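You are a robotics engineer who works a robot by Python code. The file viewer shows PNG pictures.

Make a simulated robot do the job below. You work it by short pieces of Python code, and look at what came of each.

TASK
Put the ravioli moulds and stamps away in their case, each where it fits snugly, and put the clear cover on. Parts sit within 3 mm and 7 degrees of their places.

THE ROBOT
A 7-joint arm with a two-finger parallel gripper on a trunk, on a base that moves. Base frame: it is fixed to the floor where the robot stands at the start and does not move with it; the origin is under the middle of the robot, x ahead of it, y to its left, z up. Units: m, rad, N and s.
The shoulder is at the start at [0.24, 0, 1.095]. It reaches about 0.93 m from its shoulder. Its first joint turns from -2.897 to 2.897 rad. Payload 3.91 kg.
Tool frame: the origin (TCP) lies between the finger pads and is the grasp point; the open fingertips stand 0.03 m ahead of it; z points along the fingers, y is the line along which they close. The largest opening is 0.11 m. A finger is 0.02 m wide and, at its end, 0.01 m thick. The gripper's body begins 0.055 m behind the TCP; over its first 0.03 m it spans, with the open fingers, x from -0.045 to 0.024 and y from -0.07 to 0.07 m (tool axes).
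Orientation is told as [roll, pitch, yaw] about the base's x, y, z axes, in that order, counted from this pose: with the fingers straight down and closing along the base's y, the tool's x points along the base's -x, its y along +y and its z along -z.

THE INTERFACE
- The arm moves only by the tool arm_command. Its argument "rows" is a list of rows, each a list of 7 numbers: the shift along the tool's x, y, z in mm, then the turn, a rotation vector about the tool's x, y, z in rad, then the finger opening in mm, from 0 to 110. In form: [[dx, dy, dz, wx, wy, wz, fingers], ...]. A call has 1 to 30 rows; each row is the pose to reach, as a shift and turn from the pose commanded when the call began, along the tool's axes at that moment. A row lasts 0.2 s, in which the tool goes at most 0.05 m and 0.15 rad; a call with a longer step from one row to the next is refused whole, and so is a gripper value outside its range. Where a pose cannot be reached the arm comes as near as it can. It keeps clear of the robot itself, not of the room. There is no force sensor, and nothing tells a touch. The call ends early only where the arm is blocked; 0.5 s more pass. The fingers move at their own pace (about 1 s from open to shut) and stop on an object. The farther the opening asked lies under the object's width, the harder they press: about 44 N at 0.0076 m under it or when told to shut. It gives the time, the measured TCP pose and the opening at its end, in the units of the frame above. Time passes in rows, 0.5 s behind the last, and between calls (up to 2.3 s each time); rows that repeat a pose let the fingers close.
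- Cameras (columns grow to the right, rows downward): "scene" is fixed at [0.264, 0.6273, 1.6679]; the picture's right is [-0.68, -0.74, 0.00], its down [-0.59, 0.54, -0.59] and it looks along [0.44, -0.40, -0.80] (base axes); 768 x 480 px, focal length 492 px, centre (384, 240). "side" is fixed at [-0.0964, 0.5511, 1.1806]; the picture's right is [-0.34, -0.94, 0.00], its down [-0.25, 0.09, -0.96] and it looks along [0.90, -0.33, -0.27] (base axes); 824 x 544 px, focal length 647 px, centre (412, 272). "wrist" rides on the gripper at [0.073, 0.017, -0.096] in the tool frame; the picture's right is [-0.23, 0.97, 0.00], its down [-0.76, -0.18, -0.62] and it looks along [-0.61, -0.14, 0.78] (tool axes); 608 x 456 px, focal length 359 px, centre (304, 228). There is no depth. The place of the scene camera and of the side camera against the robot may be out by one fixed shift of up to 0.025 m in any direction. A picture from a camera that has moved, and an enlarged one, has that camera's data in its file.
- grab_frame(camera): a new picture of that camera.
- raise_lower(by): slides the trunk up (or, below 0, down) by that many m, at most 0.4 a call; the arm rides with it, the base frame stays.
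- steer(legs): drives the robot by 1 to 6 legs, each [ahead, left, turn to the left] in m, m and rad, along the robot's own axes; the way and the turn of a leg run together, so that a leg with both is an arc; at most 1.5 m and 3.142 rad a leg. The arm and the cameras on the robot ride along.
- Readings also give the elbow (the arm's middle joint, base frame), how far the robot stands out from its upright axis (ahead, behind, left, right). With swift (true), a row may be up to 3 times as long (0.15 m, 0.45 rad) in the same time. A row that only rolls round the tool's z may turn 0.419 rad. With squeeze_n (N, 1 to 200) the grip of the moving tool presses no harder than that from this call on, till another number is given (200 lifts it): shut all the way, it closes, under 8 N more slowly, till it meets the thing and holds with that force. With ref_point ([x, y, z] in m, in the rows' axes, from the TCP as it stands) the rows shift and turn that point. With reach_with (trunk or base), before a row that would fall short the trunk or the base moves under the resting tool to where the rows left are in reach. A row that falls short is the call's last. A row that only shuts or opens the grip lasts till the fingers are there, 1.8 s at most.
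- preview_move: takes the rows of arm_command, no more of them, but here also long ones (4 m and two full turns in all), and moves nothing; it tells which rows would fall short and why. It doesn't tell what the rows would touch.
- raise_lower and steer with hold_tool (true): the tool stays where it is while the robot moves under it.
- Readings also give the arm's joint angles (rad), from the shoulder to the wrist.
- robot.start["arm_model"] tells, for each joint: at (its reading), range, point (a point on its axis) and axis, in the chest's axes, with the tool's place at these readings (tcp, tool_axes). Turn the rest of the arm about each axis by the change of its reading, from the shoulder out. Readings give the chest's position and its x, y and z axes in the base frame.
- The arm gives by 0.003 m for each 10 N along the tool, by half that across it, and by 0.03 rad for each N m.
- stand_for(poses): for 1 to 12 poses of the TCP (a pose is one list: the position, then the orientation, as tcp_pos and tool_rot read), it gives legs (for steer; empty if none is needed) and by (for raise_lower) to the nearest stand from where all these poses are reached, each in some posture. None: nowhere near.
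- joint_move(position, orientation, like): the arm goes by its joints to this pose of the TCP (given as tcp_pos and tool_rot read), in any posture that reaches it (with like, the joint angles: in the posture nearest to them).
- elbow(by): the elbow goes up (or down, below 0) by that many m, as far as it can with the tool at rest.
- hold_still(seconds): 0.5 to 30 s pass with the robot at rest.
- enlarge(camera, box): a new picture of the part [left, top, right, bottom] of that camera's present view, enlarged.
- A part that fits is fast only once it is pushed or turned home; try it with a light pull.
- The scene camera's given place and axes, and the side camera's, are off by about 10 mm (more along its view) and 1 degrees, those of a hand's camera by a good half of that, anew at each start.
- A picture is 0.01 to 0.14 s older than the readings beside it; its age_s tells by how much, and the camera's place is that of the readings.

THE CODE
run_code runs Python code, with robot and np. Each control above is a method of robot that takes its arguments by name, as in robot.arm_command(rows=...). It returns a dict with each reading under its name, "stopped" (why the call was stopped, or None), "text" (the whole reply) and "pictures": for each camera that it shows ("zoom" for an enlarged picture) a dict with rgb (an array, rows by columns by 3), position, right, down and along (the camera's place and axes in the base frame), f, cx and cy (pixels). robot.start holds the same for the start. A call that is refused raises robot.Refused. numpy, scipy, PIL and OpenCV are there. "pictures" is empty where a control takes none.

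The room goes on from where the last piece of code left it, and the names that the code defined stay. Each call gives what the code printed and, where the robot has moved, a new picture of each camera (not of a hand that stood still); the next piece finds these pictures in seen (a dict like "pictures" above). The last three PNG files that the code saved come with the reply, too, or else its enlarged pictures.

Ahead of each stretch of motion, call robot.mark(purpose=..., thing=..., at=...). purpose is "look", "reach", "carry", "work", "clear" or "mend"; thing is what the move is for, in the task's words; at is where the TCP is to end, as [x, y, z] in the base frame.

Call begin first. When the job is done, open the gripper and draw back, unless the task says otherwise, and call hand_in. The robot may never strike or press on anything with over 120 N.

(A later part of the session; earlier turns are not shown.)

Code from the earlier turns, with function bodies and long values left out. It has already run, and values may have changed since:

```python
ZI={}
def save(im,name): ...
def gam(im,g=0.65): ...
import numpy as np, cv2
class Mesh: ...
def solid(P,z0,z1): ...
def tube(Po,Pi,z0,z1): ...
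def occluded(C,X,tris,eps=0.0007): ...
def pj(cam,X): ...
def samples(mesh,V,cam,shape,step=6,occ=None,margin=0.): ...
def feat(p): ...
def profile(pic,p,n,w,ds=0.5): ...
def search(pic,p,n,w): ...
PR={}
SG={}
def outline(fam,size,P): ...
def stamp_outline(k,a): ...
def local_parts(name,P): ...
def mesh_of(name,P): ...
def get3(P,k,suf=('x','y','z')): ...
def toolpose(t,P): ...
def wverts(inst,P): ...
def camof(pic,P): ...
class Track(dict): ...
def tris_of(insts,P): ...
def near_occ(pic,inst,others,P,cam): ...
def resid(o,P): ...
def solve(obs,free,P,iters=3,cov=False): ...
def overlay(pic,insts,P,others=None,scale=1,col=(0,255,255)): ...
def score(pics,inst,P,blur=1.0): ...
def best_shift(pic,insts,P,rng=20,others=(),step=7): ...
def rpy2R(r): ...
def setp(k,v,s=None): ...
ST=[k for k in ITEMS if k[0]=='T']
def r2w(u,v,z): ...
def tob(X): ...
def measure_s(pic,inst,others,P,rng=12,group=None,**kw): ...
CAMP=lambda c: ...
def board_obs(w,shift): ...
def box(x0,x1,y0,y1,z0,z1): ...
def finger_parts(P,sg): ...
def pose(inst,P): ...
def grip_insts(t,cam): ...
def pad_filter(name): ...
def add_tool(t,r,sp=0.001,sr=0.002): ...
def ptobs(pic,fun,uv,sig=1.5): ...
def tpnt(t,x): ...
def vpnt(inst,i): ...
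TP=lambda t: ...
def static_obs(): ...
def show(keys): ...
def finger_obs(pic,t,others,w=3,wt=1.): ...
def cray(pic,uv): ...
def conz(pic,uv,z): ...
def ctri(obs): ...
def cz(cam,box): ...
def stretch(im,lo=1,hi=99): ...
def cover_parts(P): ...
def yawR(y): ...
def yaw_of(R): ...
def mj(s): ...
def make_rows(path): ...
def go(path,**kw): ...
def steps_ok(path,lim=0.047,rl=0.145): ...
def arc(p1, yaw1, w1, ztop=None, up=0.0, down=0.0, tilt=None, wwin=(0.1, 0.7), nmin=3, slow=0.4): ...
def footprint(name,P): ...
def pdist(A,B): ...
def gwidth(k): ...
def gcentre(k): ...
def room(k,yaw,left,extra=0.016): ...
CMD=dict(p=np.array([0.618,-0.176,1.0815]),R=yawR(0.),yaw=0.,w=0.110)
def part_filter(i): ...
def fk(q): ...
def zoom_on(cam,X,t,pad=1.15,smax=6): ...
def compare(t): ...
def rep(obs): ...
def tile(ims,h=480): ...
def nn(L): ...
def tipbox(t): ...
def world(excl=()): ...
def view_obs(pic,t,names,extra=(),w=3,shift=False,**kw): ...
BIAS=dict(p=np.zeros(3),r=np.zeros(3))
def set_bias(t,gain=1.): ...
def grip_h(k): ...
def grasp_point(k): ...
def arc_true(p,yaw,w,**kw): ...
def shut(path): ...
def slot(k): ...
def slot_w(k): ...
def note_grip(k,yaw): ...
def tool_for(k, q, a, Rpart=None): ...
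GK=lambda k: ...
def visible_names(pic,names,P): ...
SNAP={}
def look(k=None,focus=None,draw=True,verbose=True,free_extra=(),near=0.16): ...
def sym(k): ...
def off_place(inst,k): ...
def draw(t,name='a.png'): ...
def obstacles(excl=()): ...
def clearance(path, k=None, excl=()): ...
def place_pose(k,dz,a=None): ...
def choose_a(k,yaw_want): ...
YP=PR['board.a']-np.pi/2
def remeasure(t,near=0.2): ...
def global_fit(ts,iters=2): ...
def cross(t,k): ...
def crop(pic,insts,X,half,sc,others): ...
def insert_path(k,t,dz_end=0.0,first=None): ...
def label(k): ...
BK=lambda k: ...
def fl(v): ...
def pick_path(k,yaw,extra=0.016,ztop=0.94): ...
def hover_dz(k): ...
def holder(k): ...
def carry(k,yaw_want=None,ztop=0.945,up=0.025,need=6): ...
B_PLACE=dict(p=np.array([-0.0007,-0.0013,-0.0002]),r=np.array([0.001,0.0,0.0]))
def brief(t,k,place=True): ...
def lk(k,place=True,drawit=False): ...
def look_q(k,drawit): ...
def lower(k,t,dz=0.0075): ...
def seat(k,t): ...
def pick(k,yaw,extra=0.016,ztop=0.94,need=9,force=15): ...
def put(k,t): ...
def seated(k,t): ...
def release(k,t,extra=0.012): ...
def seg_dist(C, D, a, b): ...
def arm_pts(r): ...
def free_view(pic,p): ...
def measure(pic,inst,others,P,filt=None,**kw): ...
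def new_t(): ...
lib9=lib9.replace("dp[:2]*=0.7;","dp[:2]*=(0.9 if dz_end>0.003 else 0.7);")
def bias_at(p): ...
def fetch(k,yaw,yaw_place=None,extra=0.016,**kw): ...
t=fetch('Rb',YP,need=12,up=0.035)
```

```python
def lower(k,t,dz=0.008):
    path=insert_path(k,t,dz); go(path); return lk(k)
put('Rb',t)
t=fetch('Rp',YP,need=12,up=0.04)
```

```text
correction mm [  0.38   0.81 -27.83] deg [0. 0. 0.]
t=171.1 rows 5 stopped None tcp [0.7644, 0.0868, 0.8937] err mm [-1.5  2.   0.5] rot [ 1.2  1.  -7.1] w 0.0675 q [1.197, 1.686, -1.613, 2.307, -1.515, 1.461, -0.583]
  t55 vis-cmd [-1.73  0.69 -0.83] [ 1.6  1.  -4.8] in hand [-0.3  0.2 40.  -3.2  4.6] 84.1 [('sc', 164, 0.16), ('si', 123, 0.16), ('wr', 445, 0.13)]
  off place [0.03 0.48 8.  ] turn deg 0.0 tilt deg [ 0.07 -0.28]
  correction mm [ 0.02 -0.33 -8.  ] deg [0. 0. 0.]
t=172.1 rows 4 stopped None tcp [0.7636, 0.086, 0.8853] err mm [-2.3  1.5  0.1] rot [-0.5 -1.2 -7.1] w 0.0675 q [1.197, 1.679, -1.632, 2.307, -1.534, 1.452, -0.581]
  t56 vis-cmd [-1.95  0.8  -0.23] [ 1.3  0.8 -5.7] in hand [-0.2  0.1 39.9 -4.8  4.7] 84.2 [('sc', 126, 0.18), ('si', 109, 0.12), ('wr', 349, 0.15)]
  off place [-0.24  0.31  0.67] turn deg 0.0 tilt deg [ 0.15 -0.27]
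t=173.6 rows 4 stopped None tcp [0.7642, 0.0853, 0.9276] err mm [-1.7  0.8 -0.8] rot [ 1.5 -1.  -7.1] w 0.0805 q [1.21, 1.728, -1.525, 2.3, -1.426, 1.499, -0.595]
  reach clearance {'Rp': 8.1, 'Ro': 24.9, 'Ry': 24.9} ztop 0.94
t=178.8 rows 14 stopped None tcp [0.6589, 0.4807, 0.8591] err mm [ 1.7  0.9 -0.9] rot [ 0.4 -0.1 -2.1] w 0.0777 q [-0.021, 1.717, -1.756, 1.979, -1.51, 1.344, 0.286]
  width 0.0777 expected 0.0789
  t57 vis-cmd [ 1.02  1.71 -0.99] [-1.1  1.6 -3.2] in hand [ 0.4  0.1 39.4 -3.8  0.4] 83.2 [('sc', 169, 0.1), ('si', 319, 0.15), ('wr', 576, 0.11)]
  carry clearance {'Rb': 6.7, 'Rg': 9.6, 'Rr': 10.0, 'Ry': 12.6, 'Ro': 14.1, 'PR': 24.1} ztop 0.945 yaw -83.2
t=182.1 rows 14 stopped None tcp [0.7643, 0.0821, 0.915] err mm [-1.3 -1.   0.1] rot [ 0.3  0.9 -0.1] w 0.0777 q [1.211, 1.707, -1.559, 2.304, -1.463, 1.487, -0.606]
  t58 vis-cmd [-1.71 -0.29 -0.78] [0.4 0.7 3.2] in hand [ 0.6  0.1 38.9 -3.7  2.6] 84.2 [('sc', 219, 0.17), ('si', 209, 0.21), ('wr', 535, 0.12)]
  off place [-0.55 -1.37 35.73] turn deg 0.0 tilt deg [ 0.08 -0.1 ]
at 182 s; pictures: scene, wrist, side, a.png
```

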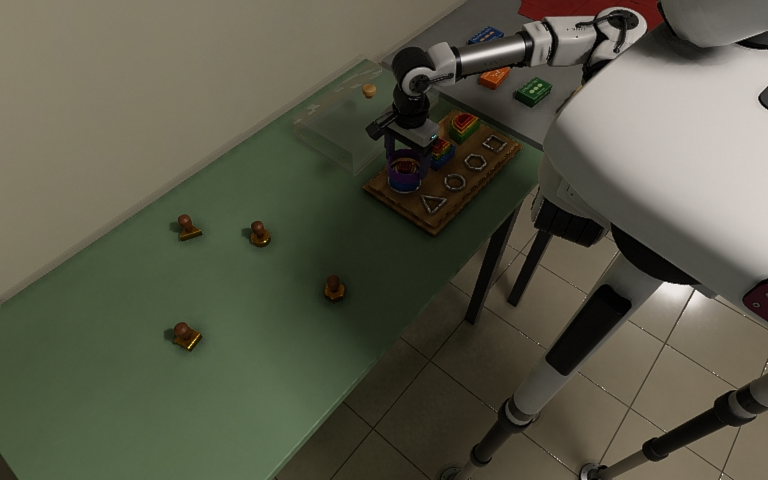

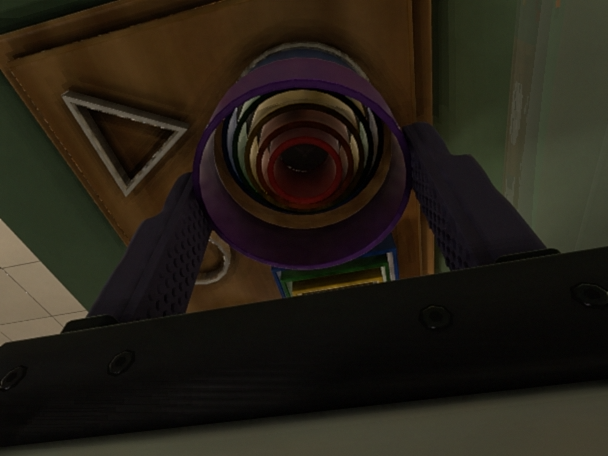

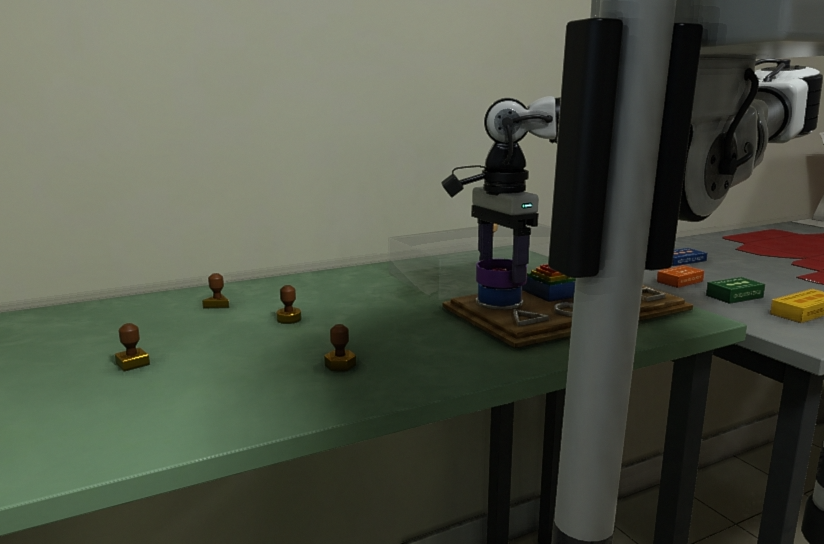

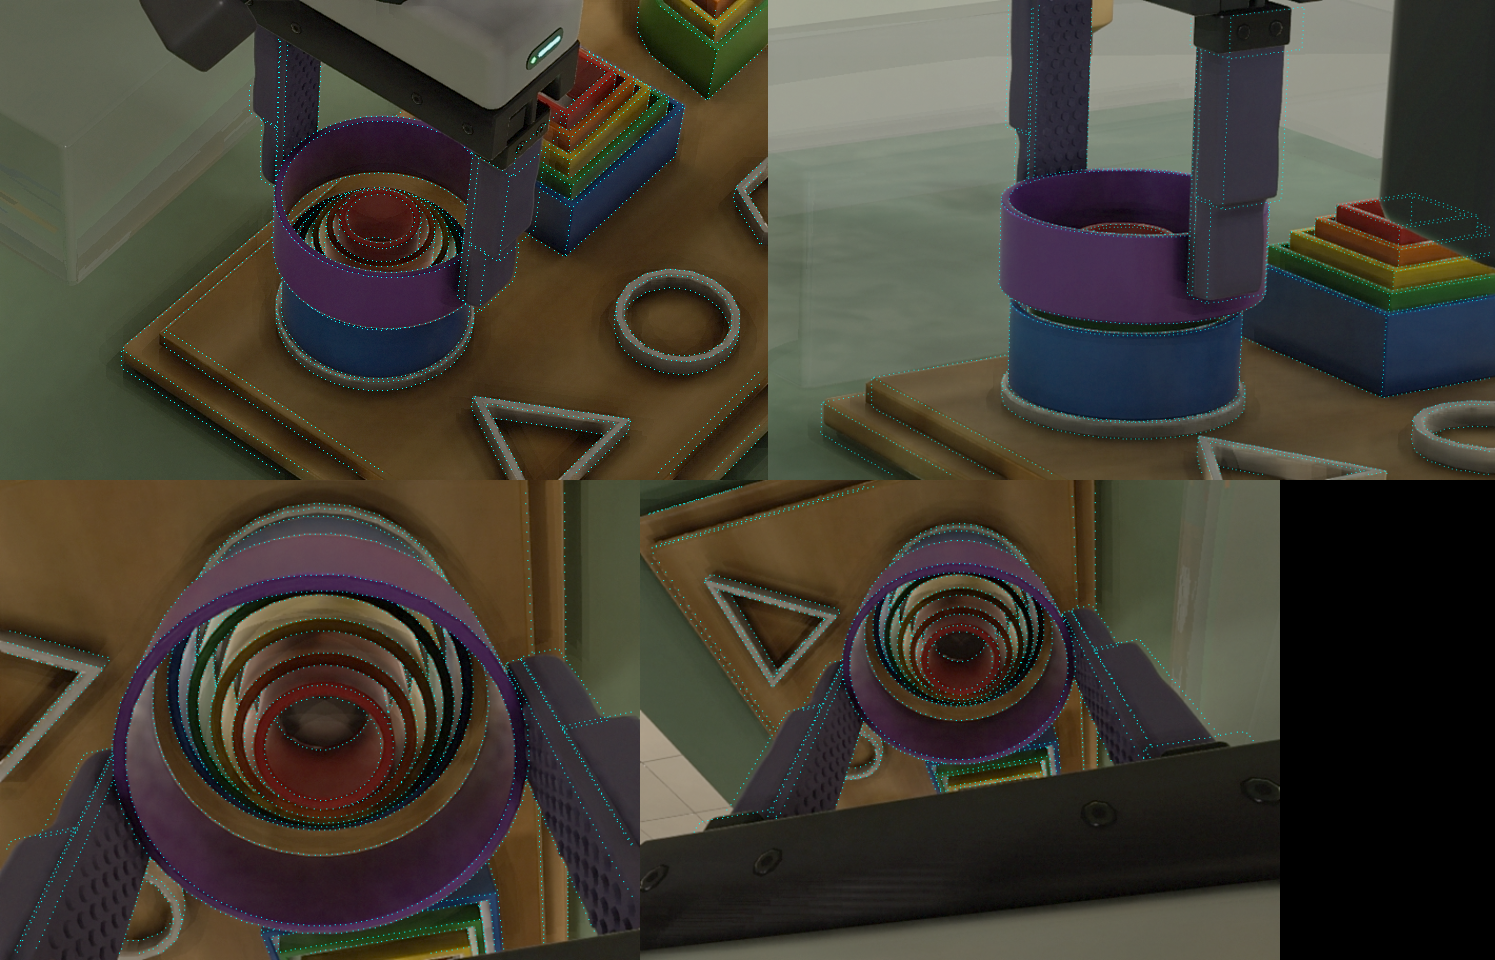

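```python
put('Rp',t)
def grip_h(k): return 0.030 if k[0]=='T' else 0.010
show(['th','k.z0','k.z1','k.z2','k.z3','k.r1'])
for j4 in (0.1,0.4,0.6,0.834,2.5,2.5656):
    q=list(CMD['last']['joint angles']); q[3]=j4; s,e,w=arm_pts({**CMD['last'],'joint angles':q}); print(j4,np.linalg.norm(w-s))
print(arm_pts(CMD['last']))
for k in ST:
    tg=slot_w(k)+[0,0,0.06]; R0=CMD['R']
    rows=make_rows([(np.r_[tg[:2],0.965],R0,0.04),(tg+[0,0,0.012],R0,0.04),(tg,R0,0.04)])
    print(k,tg,robot.preview_move(rows=rows)['text'])
p=zoom_on('scene',wverts(('Tc','table'),PR),'t58'); q=zoom_on('side',wverts(('Tc','table'),PR),'t58')
def rect2(p,c,z,half=0.03,res=0.0001):
    n=int(2*half/res); g=(np.arange(n)+0.5)*res-half
    X=np.stack([c[0]-g[:,None]+0*g[None,:],c[1]-g[None,:]+0*g[:,None],np.full((n,n),z)],-1).reshape(-1,3)
    uv=pj(camof(p,PR),X).astype(np.float32)-0.5
    return cv2.remap(p['rgb'],uv[:,0].reshape(n,n),uv[:,1].reshape(n,n),cv2.INTER_CUBIC)
save(gam(np.hstack([rect2(p,(PR['Tc.x'],PR['Tc.y']),PR['tz']),rect2(SNAP['t4']['pics'][3],slot_w('Tc'),PR['tz']+PR['b.z1']+PR['fh'])]),0.55),'a.png')
```

```text
correction mm [  0.34   1.28 -27.73] deg [0. 0. 0.]
t=183.6 rows 5 stopped None tcp [0.7645, 0.0846, 0.888] err mm [-1.5  0.2  0.8] rot [ 0.4 -0.1 -2.1] w 0.0777 q [1.197, 1.677, -1.63, 2.307, -1.532, 1.454, -0.59]
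  t59 vis-cmd [-1.84  0.84 -0.05] [ 2.8 -0.2  3.2] in hand [ 0.5  0.1 39.1 -5.2  2.2] 84.9 [('sc', 177, 0.15), ('si', 146, 0.12), ('wr', 487, 0.1)]
  off place [-0.06  1.05  8.56] turn deg 0.0 tilt deg [ 0.1  -0.21]
  correction mm [ 0.13 -0.73 -8.56] deg [0. 0. 0.]
t=184.7 rows 4 stopped None tcp [0.7636, 0.0839, 0.879] err mm [-2.5  0.2  0.4] rot [-0.6 -0.2 -2.1] w 0.0777 q [1.201, 1.669, -1.637, 2.306, -1.545, 1.456, -0.593]
  t60 vis-cmd [-1.59  0.23  0.09] [ 3.7 -1.2  3.6] in hand [ 0.5  0.1 39.2 -4.5 -1.2] 84.6 [('sc', 146, 0.15), ('si', 145, 0.12), ('wr', 367, 0.1)]
  off place [ 0.19 -0.38  0.06] turn deg 0.0 tilt deg [ 0.   -0.06]
t=186.4 rows 4 stopped None tcp [0.7663, 0.0849, 0.9285] err mm [0.2 1.2 0.1] rot [-0.6 -0.2 -0.1] w 0.0908 q [1.211, 1.728, -1.511, 2.297, -1.417, 1.51, -0.607]
{'th': 14.44, 'k.z0': 25.1, 'k.z1': 33.74, 'k.z2': 49.6, 'k.z3': 54.85, 'k.r1': 11.83}
0.1 0.7225393837377004
0.4 0.7195803671686638
0.6 0.7086106789161496
0.834 0.6868001116944522
2.5 0.29396502898459115
2.5656 0.2721320754415535
[array([0.408 , 0.1025, 1.0906]), array([ 0.566 , -0.2176,  1.149 ]), array([0.7644, 0.0844, 1.133 ])]
Tt [0.6768 0.0865 0.8995] would fall short: row 2, 3 (row 2: joint 4 at its end (1 is at the shoulder); short by 0.009 m and 0.0 rad; the last pose is in reach with the trunk moved by -0.05 m; with reach_with the robot looks for a place from which the rows are in reach)
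Tc [0.6861 0.0072 0.8995] every row is in reach
Th [ 0.6955 -0.0723  0.8995] every row is in reach
Ts [ 0.7048 -0.1517  0.8995] every row is in reach
at 186 s; pictures: scene, wrist, side, a.png
```

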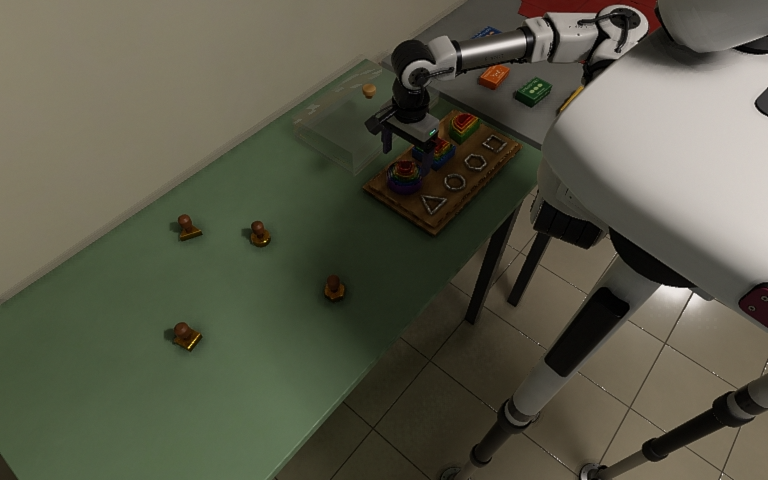

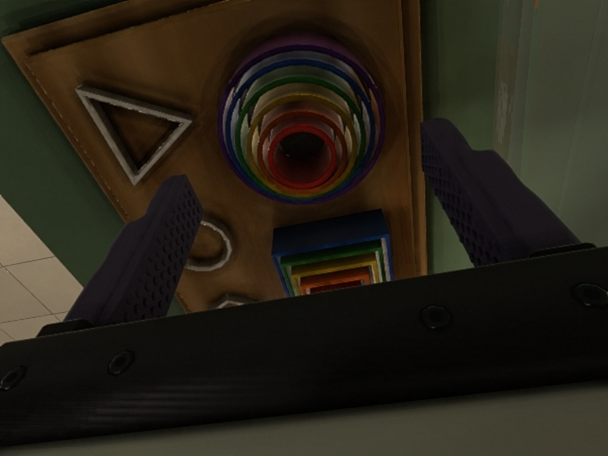

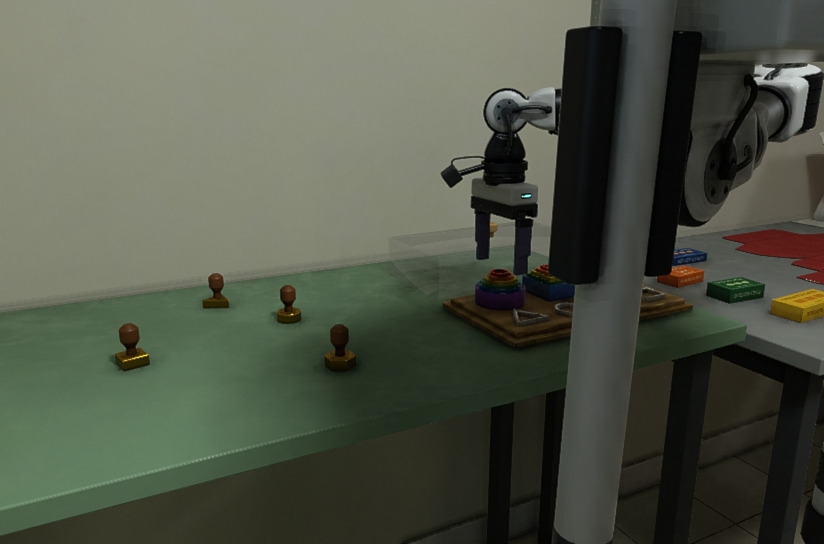

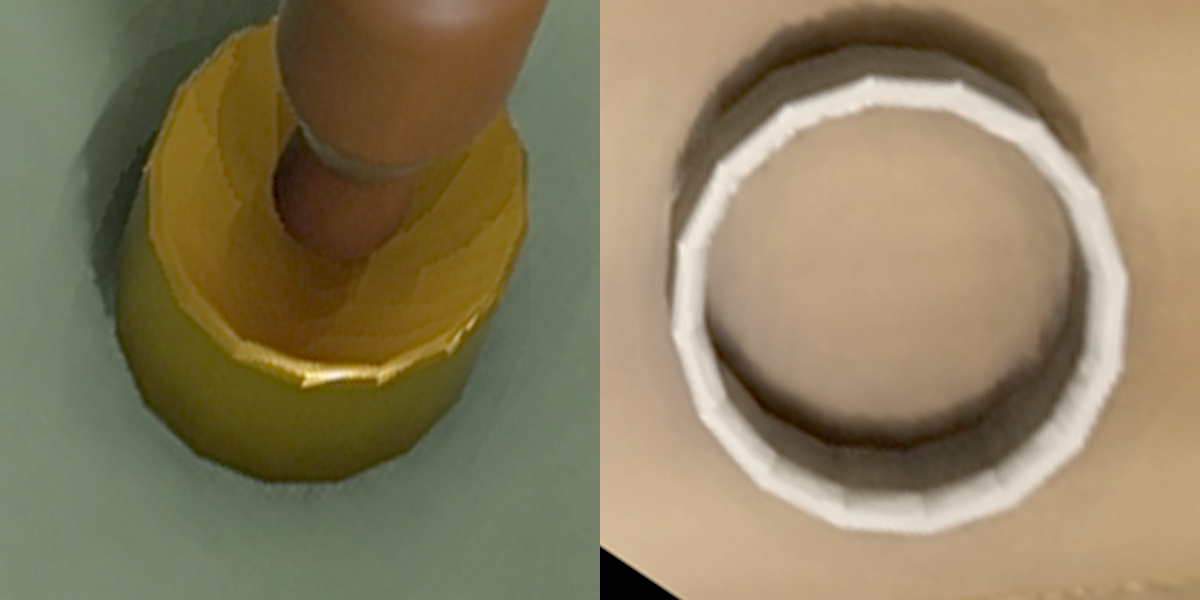

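```python
PR['Tc.a']=np.radians(-10.5); SG['Tc.a']=(PR['Tc.a'],0.05)
for it in range(2): solve(nn([measure(x,('Tc','table'),world(),PR,w=3,step=3) for x in (p,q,ZI['Tc','scene'],ZI['Tc','side'])]),['Tc.x','Tc.y','Tc.a','Tc.s'],PR,2)
print(np.degrees(PR['Tc.a']),PR['Tc.s'])
def sym(k): return {'R':0,'S':np.pi/2,'H':2*np.pi,'Tt':2*np.pi/3,'Tc':np.pi/8,'Th':np.pi/3,'Ts':np.pi/2,'c':np.pi}[k if k[0]=='T' else k[0]]
def pick_path(k,yaw,extra=0.016,ztop=0.94):
    return shut(arc_true(grasp_point(k),yaw,gwidth(k)+extra,ztop=ztop,up=0.003,down=0.022 if k[0]!='T' else 0.031,wwin=(0.12,0.7)))
def hover_dz(k): return PR['fh']+0.006
def stamp_yaw(k):
    s=sym(k); return YP+((PR[k+'.a']-PR['board.a']+s/2)%s-s/2)
print({k:np.degrees(stamp_yaw(k)) for k in ST})
t=fetch('Ts',stamp_yaw('Ts'),extra=0.018,need=12,up=0.02); cross(t,'Ts')
```

```text
-11.07958520170962 0.018730014590683897
{'Tt': np.float64(-108.4408419468825), 'Tc': np.float64(-78.53120142180782), 'Th': np.float64(-110.03436402139758), 'Ts': np.float64(-70.53378704887452)}
  reach clearance {'Ts': 8.9} ztop 0.94
t=192.3 rows 17 stopped None tcp [0.7616, 0.6228, 0.8806] err mm [1.9 1.  0.6] rot [ 0.3  4.9 -7.5] w 0.0232 q [-0.368, 1.655, -1.705, 1.227, -1.445, 1.475, -0.325]
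  width 0.0232 expected 0.0237
  t61 vis-cmd [1.91 1.88 0.51] [-1.6  4.7 -7. ] in hand [-0.4  0.3 60.8  3.3 -2.4] 90.1 [('sc', 106, 0.1), ('si', 182, 0.21), ('wr', 256, 0.11)]
  carry clearance {'Fs': 5.9, 'board': 12.9, 'Rr': 15.2, 'Ro': 17.6, 'Ry': 21.8} ztop 0.963 yaw -83.4
t=197.0 rows 21 stopped None tcp [0.7044, -0.1523, 0.9147] err mm [-2.7  0.7  1.2] rot [ 0.5  7.  -5.5] w 0.0232 q [1.799, 1.555, -1.473, 2.187, -1.527, 1.663, -1.297]
  t62 vis-cmd [-3.23  0.26 -0.32] [ 3.   6.5 -5.3] in hand [-0.2  0.  60.8 -0.8  1.7] 89.6 [('sc', 110, 0.2), ('si', 63, 0.24), ('wr', 218, 0.15)]
  off place [-1.23 -0.97 13.  ] turn deg -0.55 tilt deg [ 0.23 -0.23]
fixed (array([-1.36, -1.22, 12.96]), 'turn deg', -0.2, 'tilt deg', array([0.42, 0.06])) [-0.25 -0.17 61.31]
wrist (array([-1.13, -0.98, 12.8 ]), 'turn deg', -0.6, 'tilt deg', array([ 0.26, -0.19])) [-0.16  0.01 60.75]
wrist noboard (array([-0.93, -1.23, 12.38]), 'turn deg', -0.6, 'tilt deg', array([ 0.23, -0.09])) [-0.16  0.01 60.75]
at 197 s; pictures: scene, wrist, side, a.png
```

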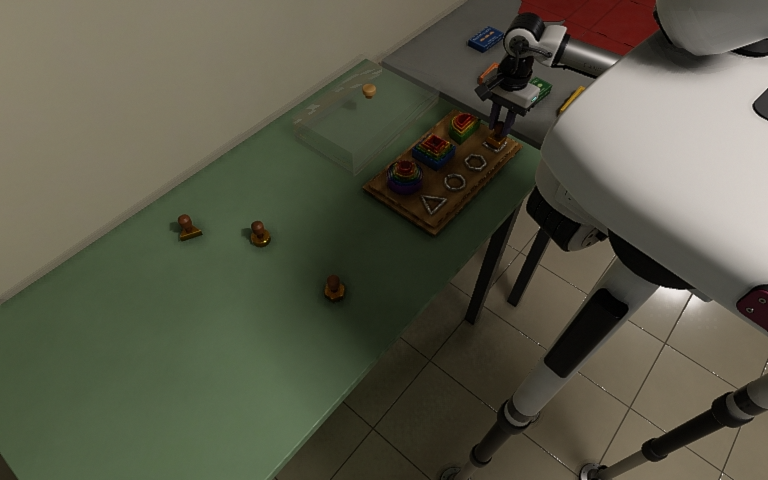

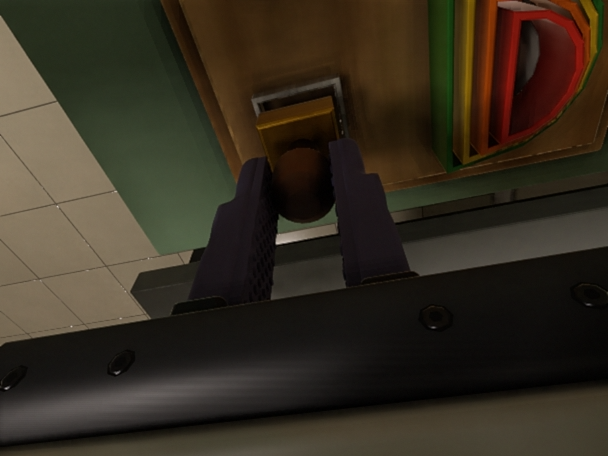

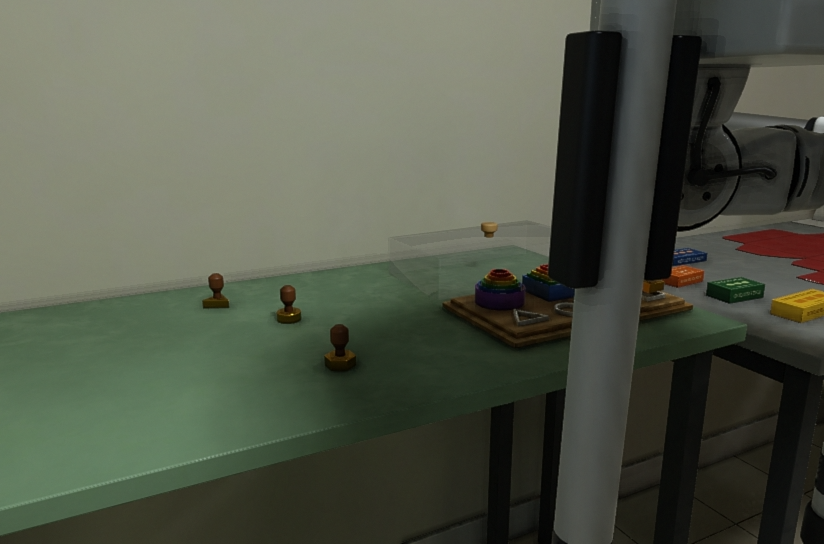

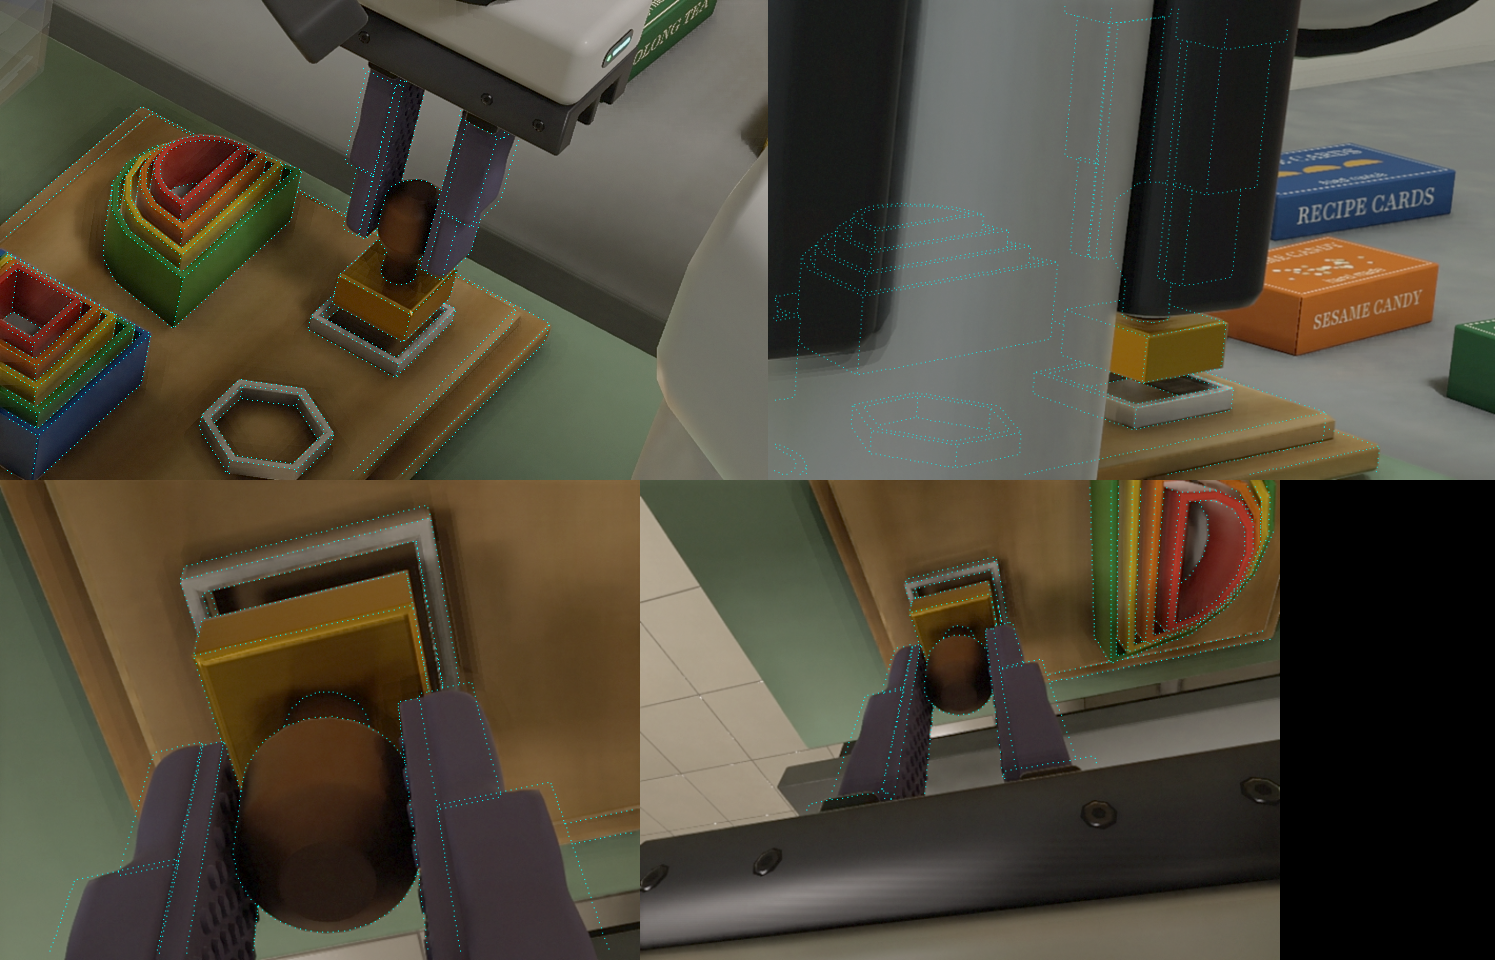

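```python
SIDE_MASK=np.array([[590,0],[562,18],[547,290],[560,305],[572,305],[556,544],[618,544],[638,300],[676,298],[682,250],[824,240],[824,0]],np.float32)
def fetch(k,yaw,yaw_place=None,extra=0.016,zreach=0.94,**kw):
    BIAS.update(bias_at(grasp_point(k))); pick(k,yaw,extra,ztop=zreach); t=lk(k,False)
    BIAS.update(bias_at(slot_w(k))); carry(k,yaw_place,**kw); t=lk(k,drawit=True); return t
put('Ts',t)
t=fetch('Th',stamp_yaw('Th'),extra=0.018,zreach=0.96,ztop=0.962,need=12,up=0.02); cross(t,'Th')
```

```text
correction mm [  0.78   0.77 -13.  ] deg [0.   0.   0.55]
t=198.0 rows 4 stopped None tcp [0.707, -0.1502, 0.8994] err mm [-0.9  2.  -1.1] rot [ 0.3  8.  -5.1] w 0.0232 q [1.798, 1.541, -1.504, 2.192, -1.555, 1.648, -1.3]
  t63 vis-cmd [-3.1   1.57  0.51] [ 2.5  8.8 -7.6] in hand [ 0.3  0.1 60.5  2.2  9.5] 89.2 [('sc', 80, 0.24), ('wr', 184, 0.1)]
  off place [-0.11  1.43  1.11] turn deg -0.56 tilt deg [ 0.19 -0.67]
t=199.7 rows 4 stopped None tcp [0.7056, -0.1506, 0.9328] err mm [-2.3  1.6  0.2] rot [ 0.3  8.  -5.1] w 0.0358 q [1.792, 1.581, -1.433, 2.182, -1.484, 1.681, -1.299]
  reach clearance {'Th': 9.0, 'Ts': 12.3} ztop 0.96
t=205.0 rows 17 stopped None tcp [0.661, 0.371, 0.8794] err mm [ 1.   2.2 -0.6] rot [ 0.7  5.2 -1. ] w 0.0228 q [0.305, 1.791, -1.688, 2.269, -1.473, 1.34, 0.714]
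  width 0.0228 expected 0.0237
  t64 vis-cmd [ 0.79  1.68 -0.23] [ 2.1  3.9 -1.9] in hand [ 0.2  0.4 60.1  6.9  3.7] 150.6 [('sc', 75, 0.2), ('si', 151, 0.12), ('wr', 268, 0.14)]
  carry clearance {'Fh': 5.9, 'board': 12.9} ztop 0.962 yaw -83.8
t=208.3 rows 14 stopped None tcp [0.6946, -0.0715, 0.9125] err mm [-2.6  2.8 -0.3] rot [ 4.   3.3 -8.1] w 0.0227 q [1.73, 1.546, -1.484, 2.365, -1.524, 1.648, -1.038]
  t65 vis-cmd [-2.6   1.98 -0.6 ] [ 5.8  2.7 -6. ] in hand [ 0.1  0.3 60.6  6.5  7.2] 150.3 [('sc', 102, 0.15), ('wr', 229, 0.09)]
  off place [-0.52  0.41 12.08] turn deg -0.41 tilt deg [-0.43 -0.68]
fixed (array([-0.86,  0.5 , 12.41]), 'turn deg', -0.78, 'tilt deg', array([-0.07, -0.3 ])) [ 0.57 -0.13 60.2 ]
wrist (array([-0.48,  0.41, 12.03]), 'turn deg', -0.45, 'tilt deg', array([-0.37, -0.62])) [ 0.07  0.27 60.63]
wrist noboard (array([-0.36,  0.41, 11.68]), 'turn deg', -0.5, 'tilt deg', array([-0.45, -0.55])) [ 0.07  0.27 60.63]
at 208 s; pictures: scene, wrist, side, a.png
```

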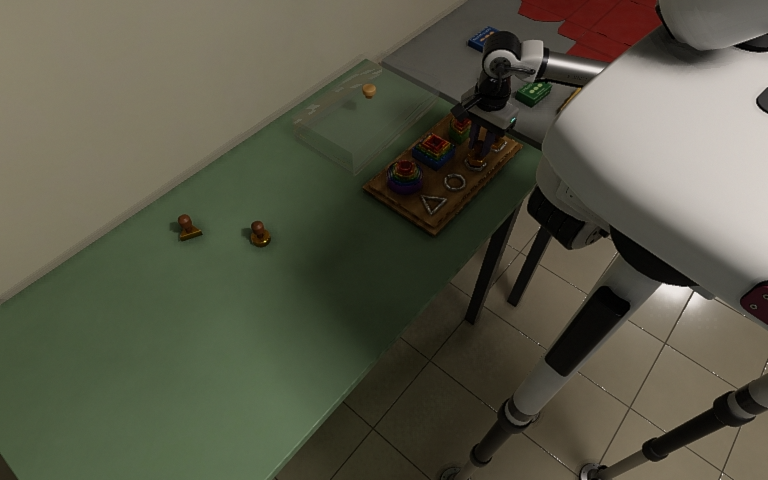

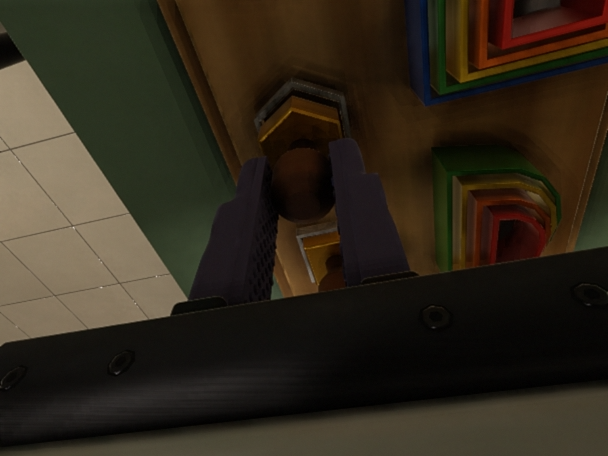

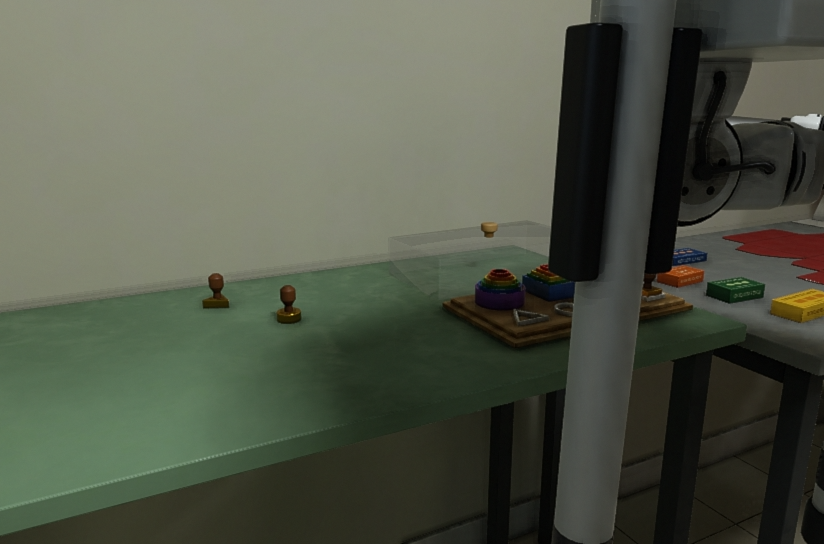

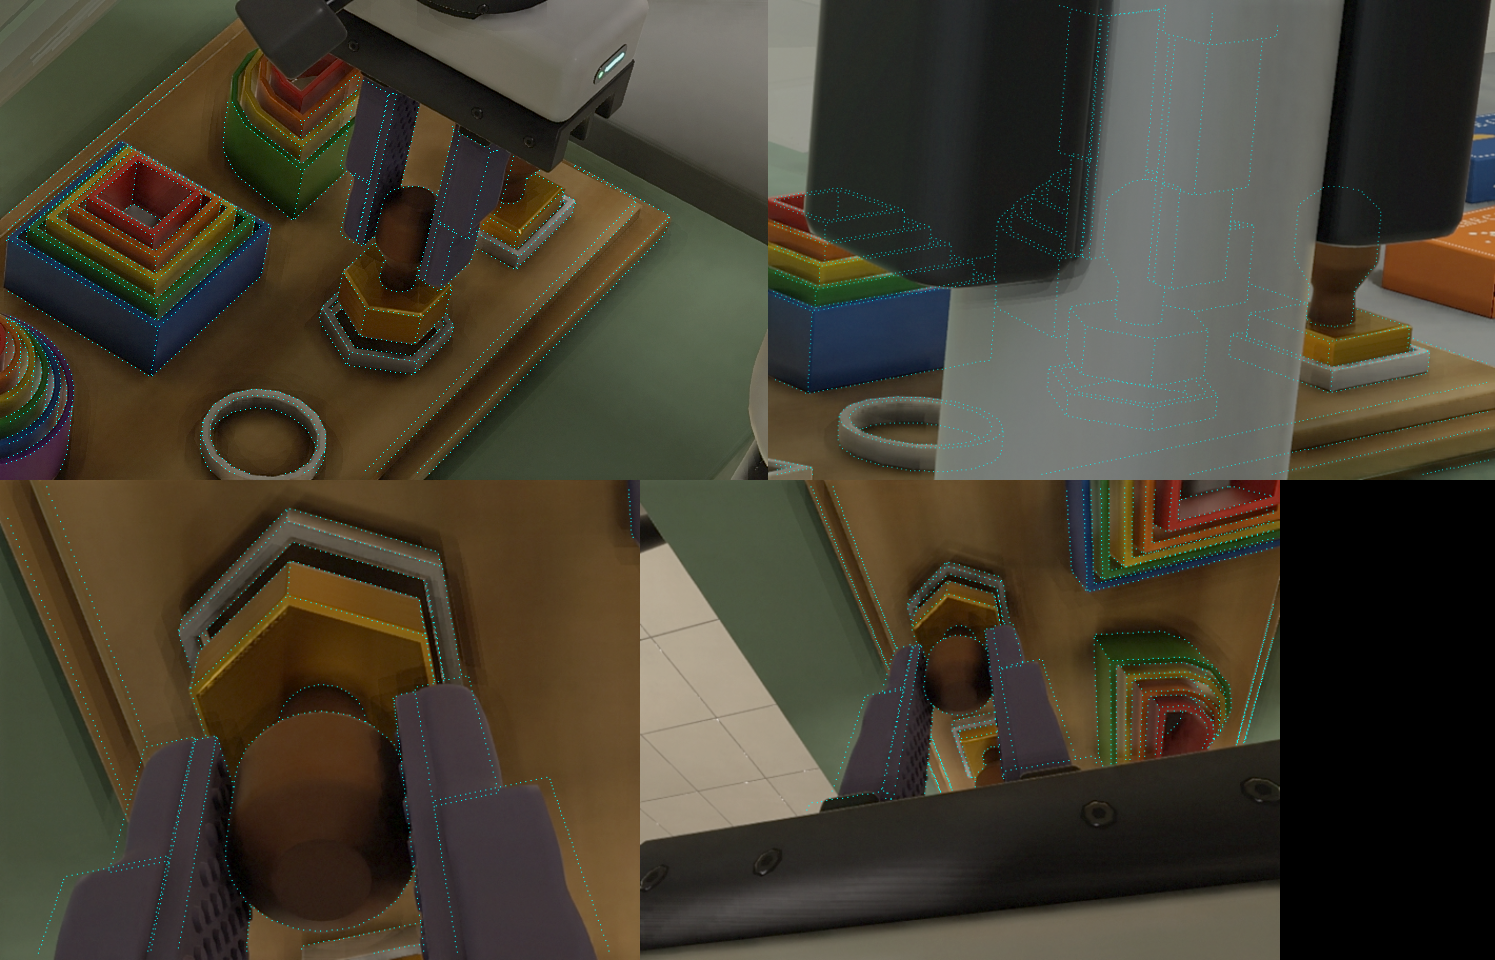

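```python
lib9=lib9.replace("np.linalg.norm(tl)>0.7","np.linalg.norm(tl)>1.1"); exec(lib9)
put('Th',t)
t=fetch('Tc',stamp_yaw('Tc'),extra=0.018,zreach=0.945,ztop=0.955,need=12,up=0.02); cross(t,'Tc')
```

```text
correction mm [  0.4   -0.24 -12.08] deg [0.   0.   0.41]
t=209.4 rows 4 stopped None tcp [0.6955, -0.073, 0.9005] err mm [-2.1  1.5 -0.2] rot [ 5.1  2.5 -4.2] w 0.0227 q [1.731, 1.534, -1.515, 2.367, -1.555, 1.634, -1.049]
  t66 vis-cmd [-2.91  1.96  0.01] [ 6.6  3.5 -3. ] in hand [ 0.3  0.4 60.3  9.7  8.2] 150.6 [('sc', 78, 0.23), ('wr', 197, 0.12)]
  off place [-0.39  0.38  0.94] turn deg 0.54 tilt deg [-0.57 -0.79]
t=211.0 rows 4 stopped None tcp [0.6948, -0.074, 0.9335] err mm [-2.8  0.5  0.9] rot [ 5.1  2.5 -4.2] w 0.0358 q [1.726, 1.573, -1.428, 2.36, -1.466, 1.667, -1.047]
  reach clearance {'Tc': 9.0, 'Th': 10.9, 'Rr': 24.7} ztop 0.945
t=216.1 rows 16 stopped None tcp [0.857, 0.4035, 0.8795] err mm [-0.7  2.8 -0.5] rot [ 3.2  2.4 -5.9] w 0.0231 q [0.23, 1.63, -1.642, 1.644, -1.515, 1.494, -0.36]
  width 0.0231 expected 0.0237
  t67 vis-cmd [ 1.06  2.9  -0.66] [ 1.1  3.3 -5.6] in hand [-1.9  0.  59.7 -2.1 -0.8] 69.0 [('sc', 83, 0.12), ('si', 114, 0.12), ('wr', 250, 0.12)]
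  carry clearance {'Fc': 5.9, 'board': 12.9, 'Rr': 13.9, 'Ro': 16.5, 'Ry': 20.9} ztop 0.961 yaw -84.7
t=219.3 rows 14 stopped None tcp [0.6854, 0.0081, 0.9129] err mm [-2.2  0.8  0.5] rot [-2.1  3.7 -6.5] w 0.023 q [1.574, 1.56, -1.477, 2.499, -1.503, 1.637, -0.735]
  t68 vis-cmd [-2.84  0.77 -0.54] [ 1.9  1.8 -2.8] in hand [-1.7  0.  59.7  1.7  7.4] 67.7 [('sc', 86, 0.27), ('si', 7, 0.09), ('wr', 212, 0.1)]
  off place [-1.22 -0.63 12.64] turn deg -1.15 tilt deg [-0.18 -0.46]
fixed (array([-1.4 , -1.22, 12.36]), 'turn deg', -1.24, 'tilt deg', array([ 0.44, -0.34])) [-1.79 -0.09 60.36]
wrist (array([-1.14, -0.57, 12.67]), 'turn deg', -1.28, 'tilt deg', array([-0.02, -0.3 ])) [-1.73  0.04 59.74]
wrist noboard (array([-1.03, -0.54, 12.48]), 'turn deg', -1.29, 'tilt deg', array([-0.11, -0.33])) [-1.73  0.04 59.74]
at 219 s; pictures: scene, wrist, side, a.png
```

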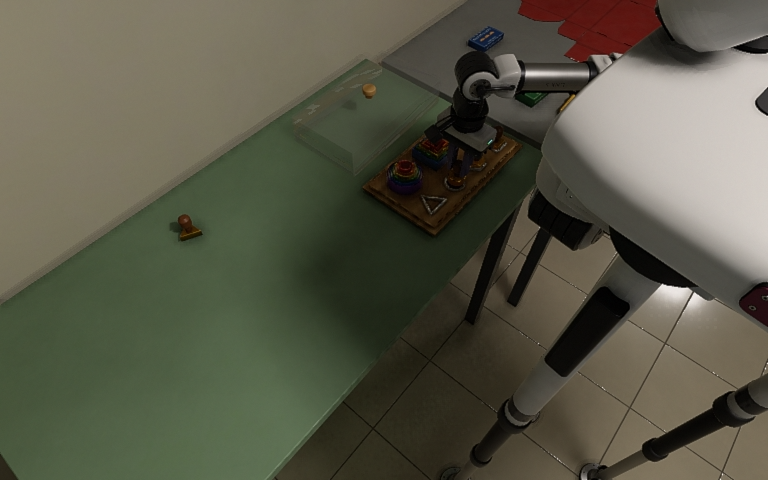

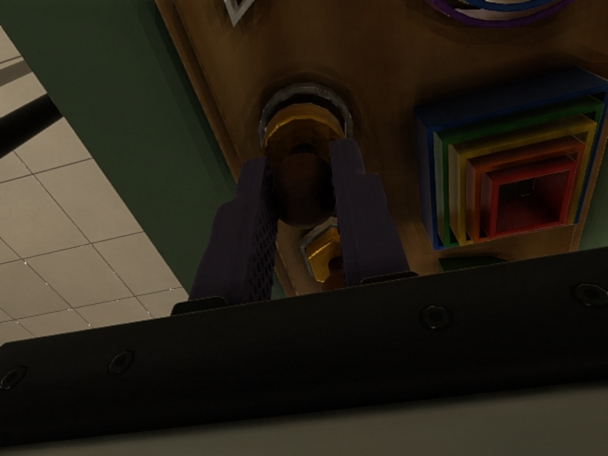

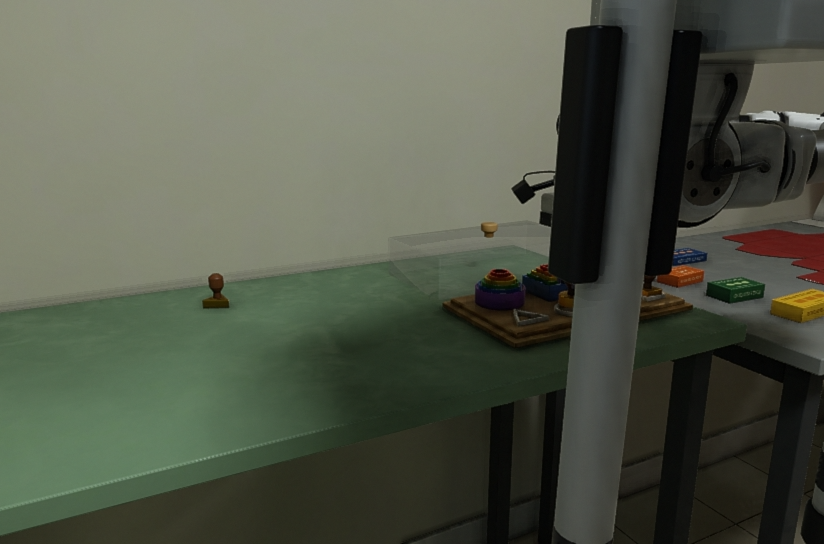

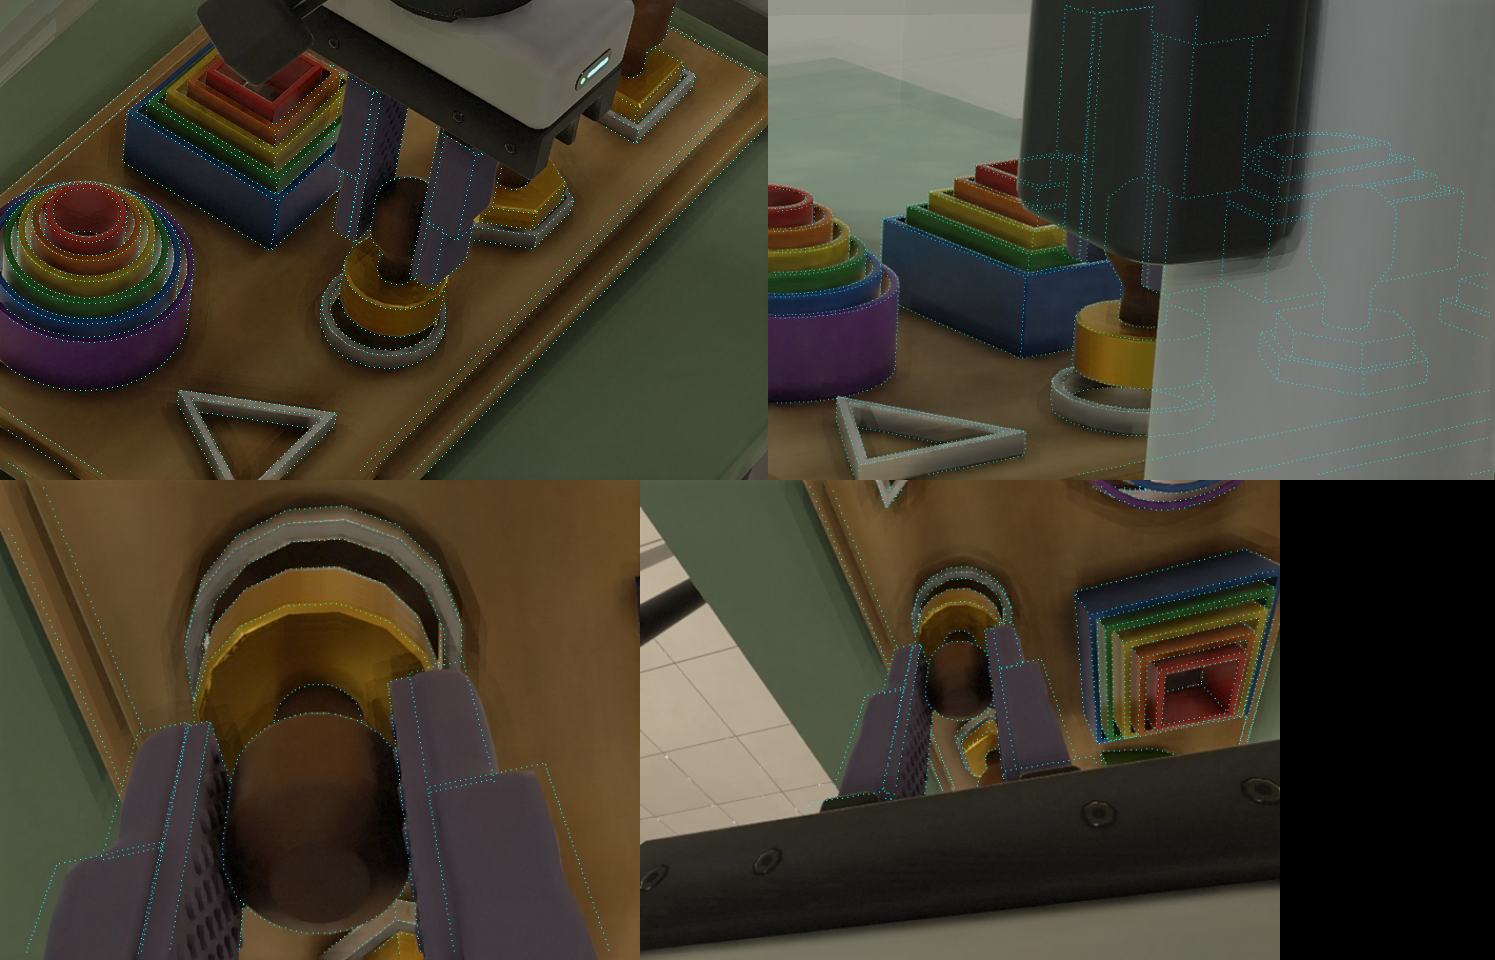

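```python
put('Tc',t)
k='Tt'; BIAS.update(bias_at(grasp_point(k))); pick(k,stamp_yaw(k),0.018,ztop=0.945); t=lk(k,False,drawit=True)
```

```text
correction mm [  0.77   0.54 -12.64] deg [0.   0.   1.15]
t=220.5 rows 4 stopped None tcp [0.6871, 0.0101, 0.8993] err mm [-1.2  2.3 -0.4] rot [-2.1  3.7 -4.6] w 0.023 q [1.569, 1.548, -1.517, 2.501, -1.541, 1.623, -0.75]
  t69 vis-cmd [-2.6   2.11 -0.25] [ 1.6  4.1 -1.5] in hand [-1.7 -0.  59.5 -2.   4.2] 68.0 [('sc', 62, 0.26), ('wr', 174, 0.12)]
  off place [-0.15  1.17  0.53] turn deg 0.34 tilt deg [ 0.17 -0.28]
t=222.2 rows 4 stopped None tcp [0.6877, 0.0096, 0.9327] err mm [-0.6  1.8  0.1] rot [-2.   2.7 -4.6] w 0.0362 q [1.564, 1.588, -1.412, 2.489, -1.435, 1.655, -0.75]
  reach clearance {'Tt': 9.0, 'Tc': 10.8, 'Rr': 24.6} ztop 0.945
t=227.7 rows 17 stopped None tcp [0.9686, 0.5001, 0.8782] err mm [ 0.6  0.7 -1.8] rot [-2.8  1.1 -3.9] w 0.0231 q [-0.197, 1.599, -1.651, 0.845, -1.499, 1.529, -0.209]
  width 0.0231 expected 0.0237
  t70 vis-cmd [-0.18 -0.16 -1.43] [ 0.9  0.6 -2.7] in hand [ 1.   0.1 58.8 -3.6  7.7] 210.1 [('sc', 78, 0.1), ('si', 110, 0.14), ('wr', 265, 0.1)]
at 228 s; pictures: scene, wrist, side, a.png
```

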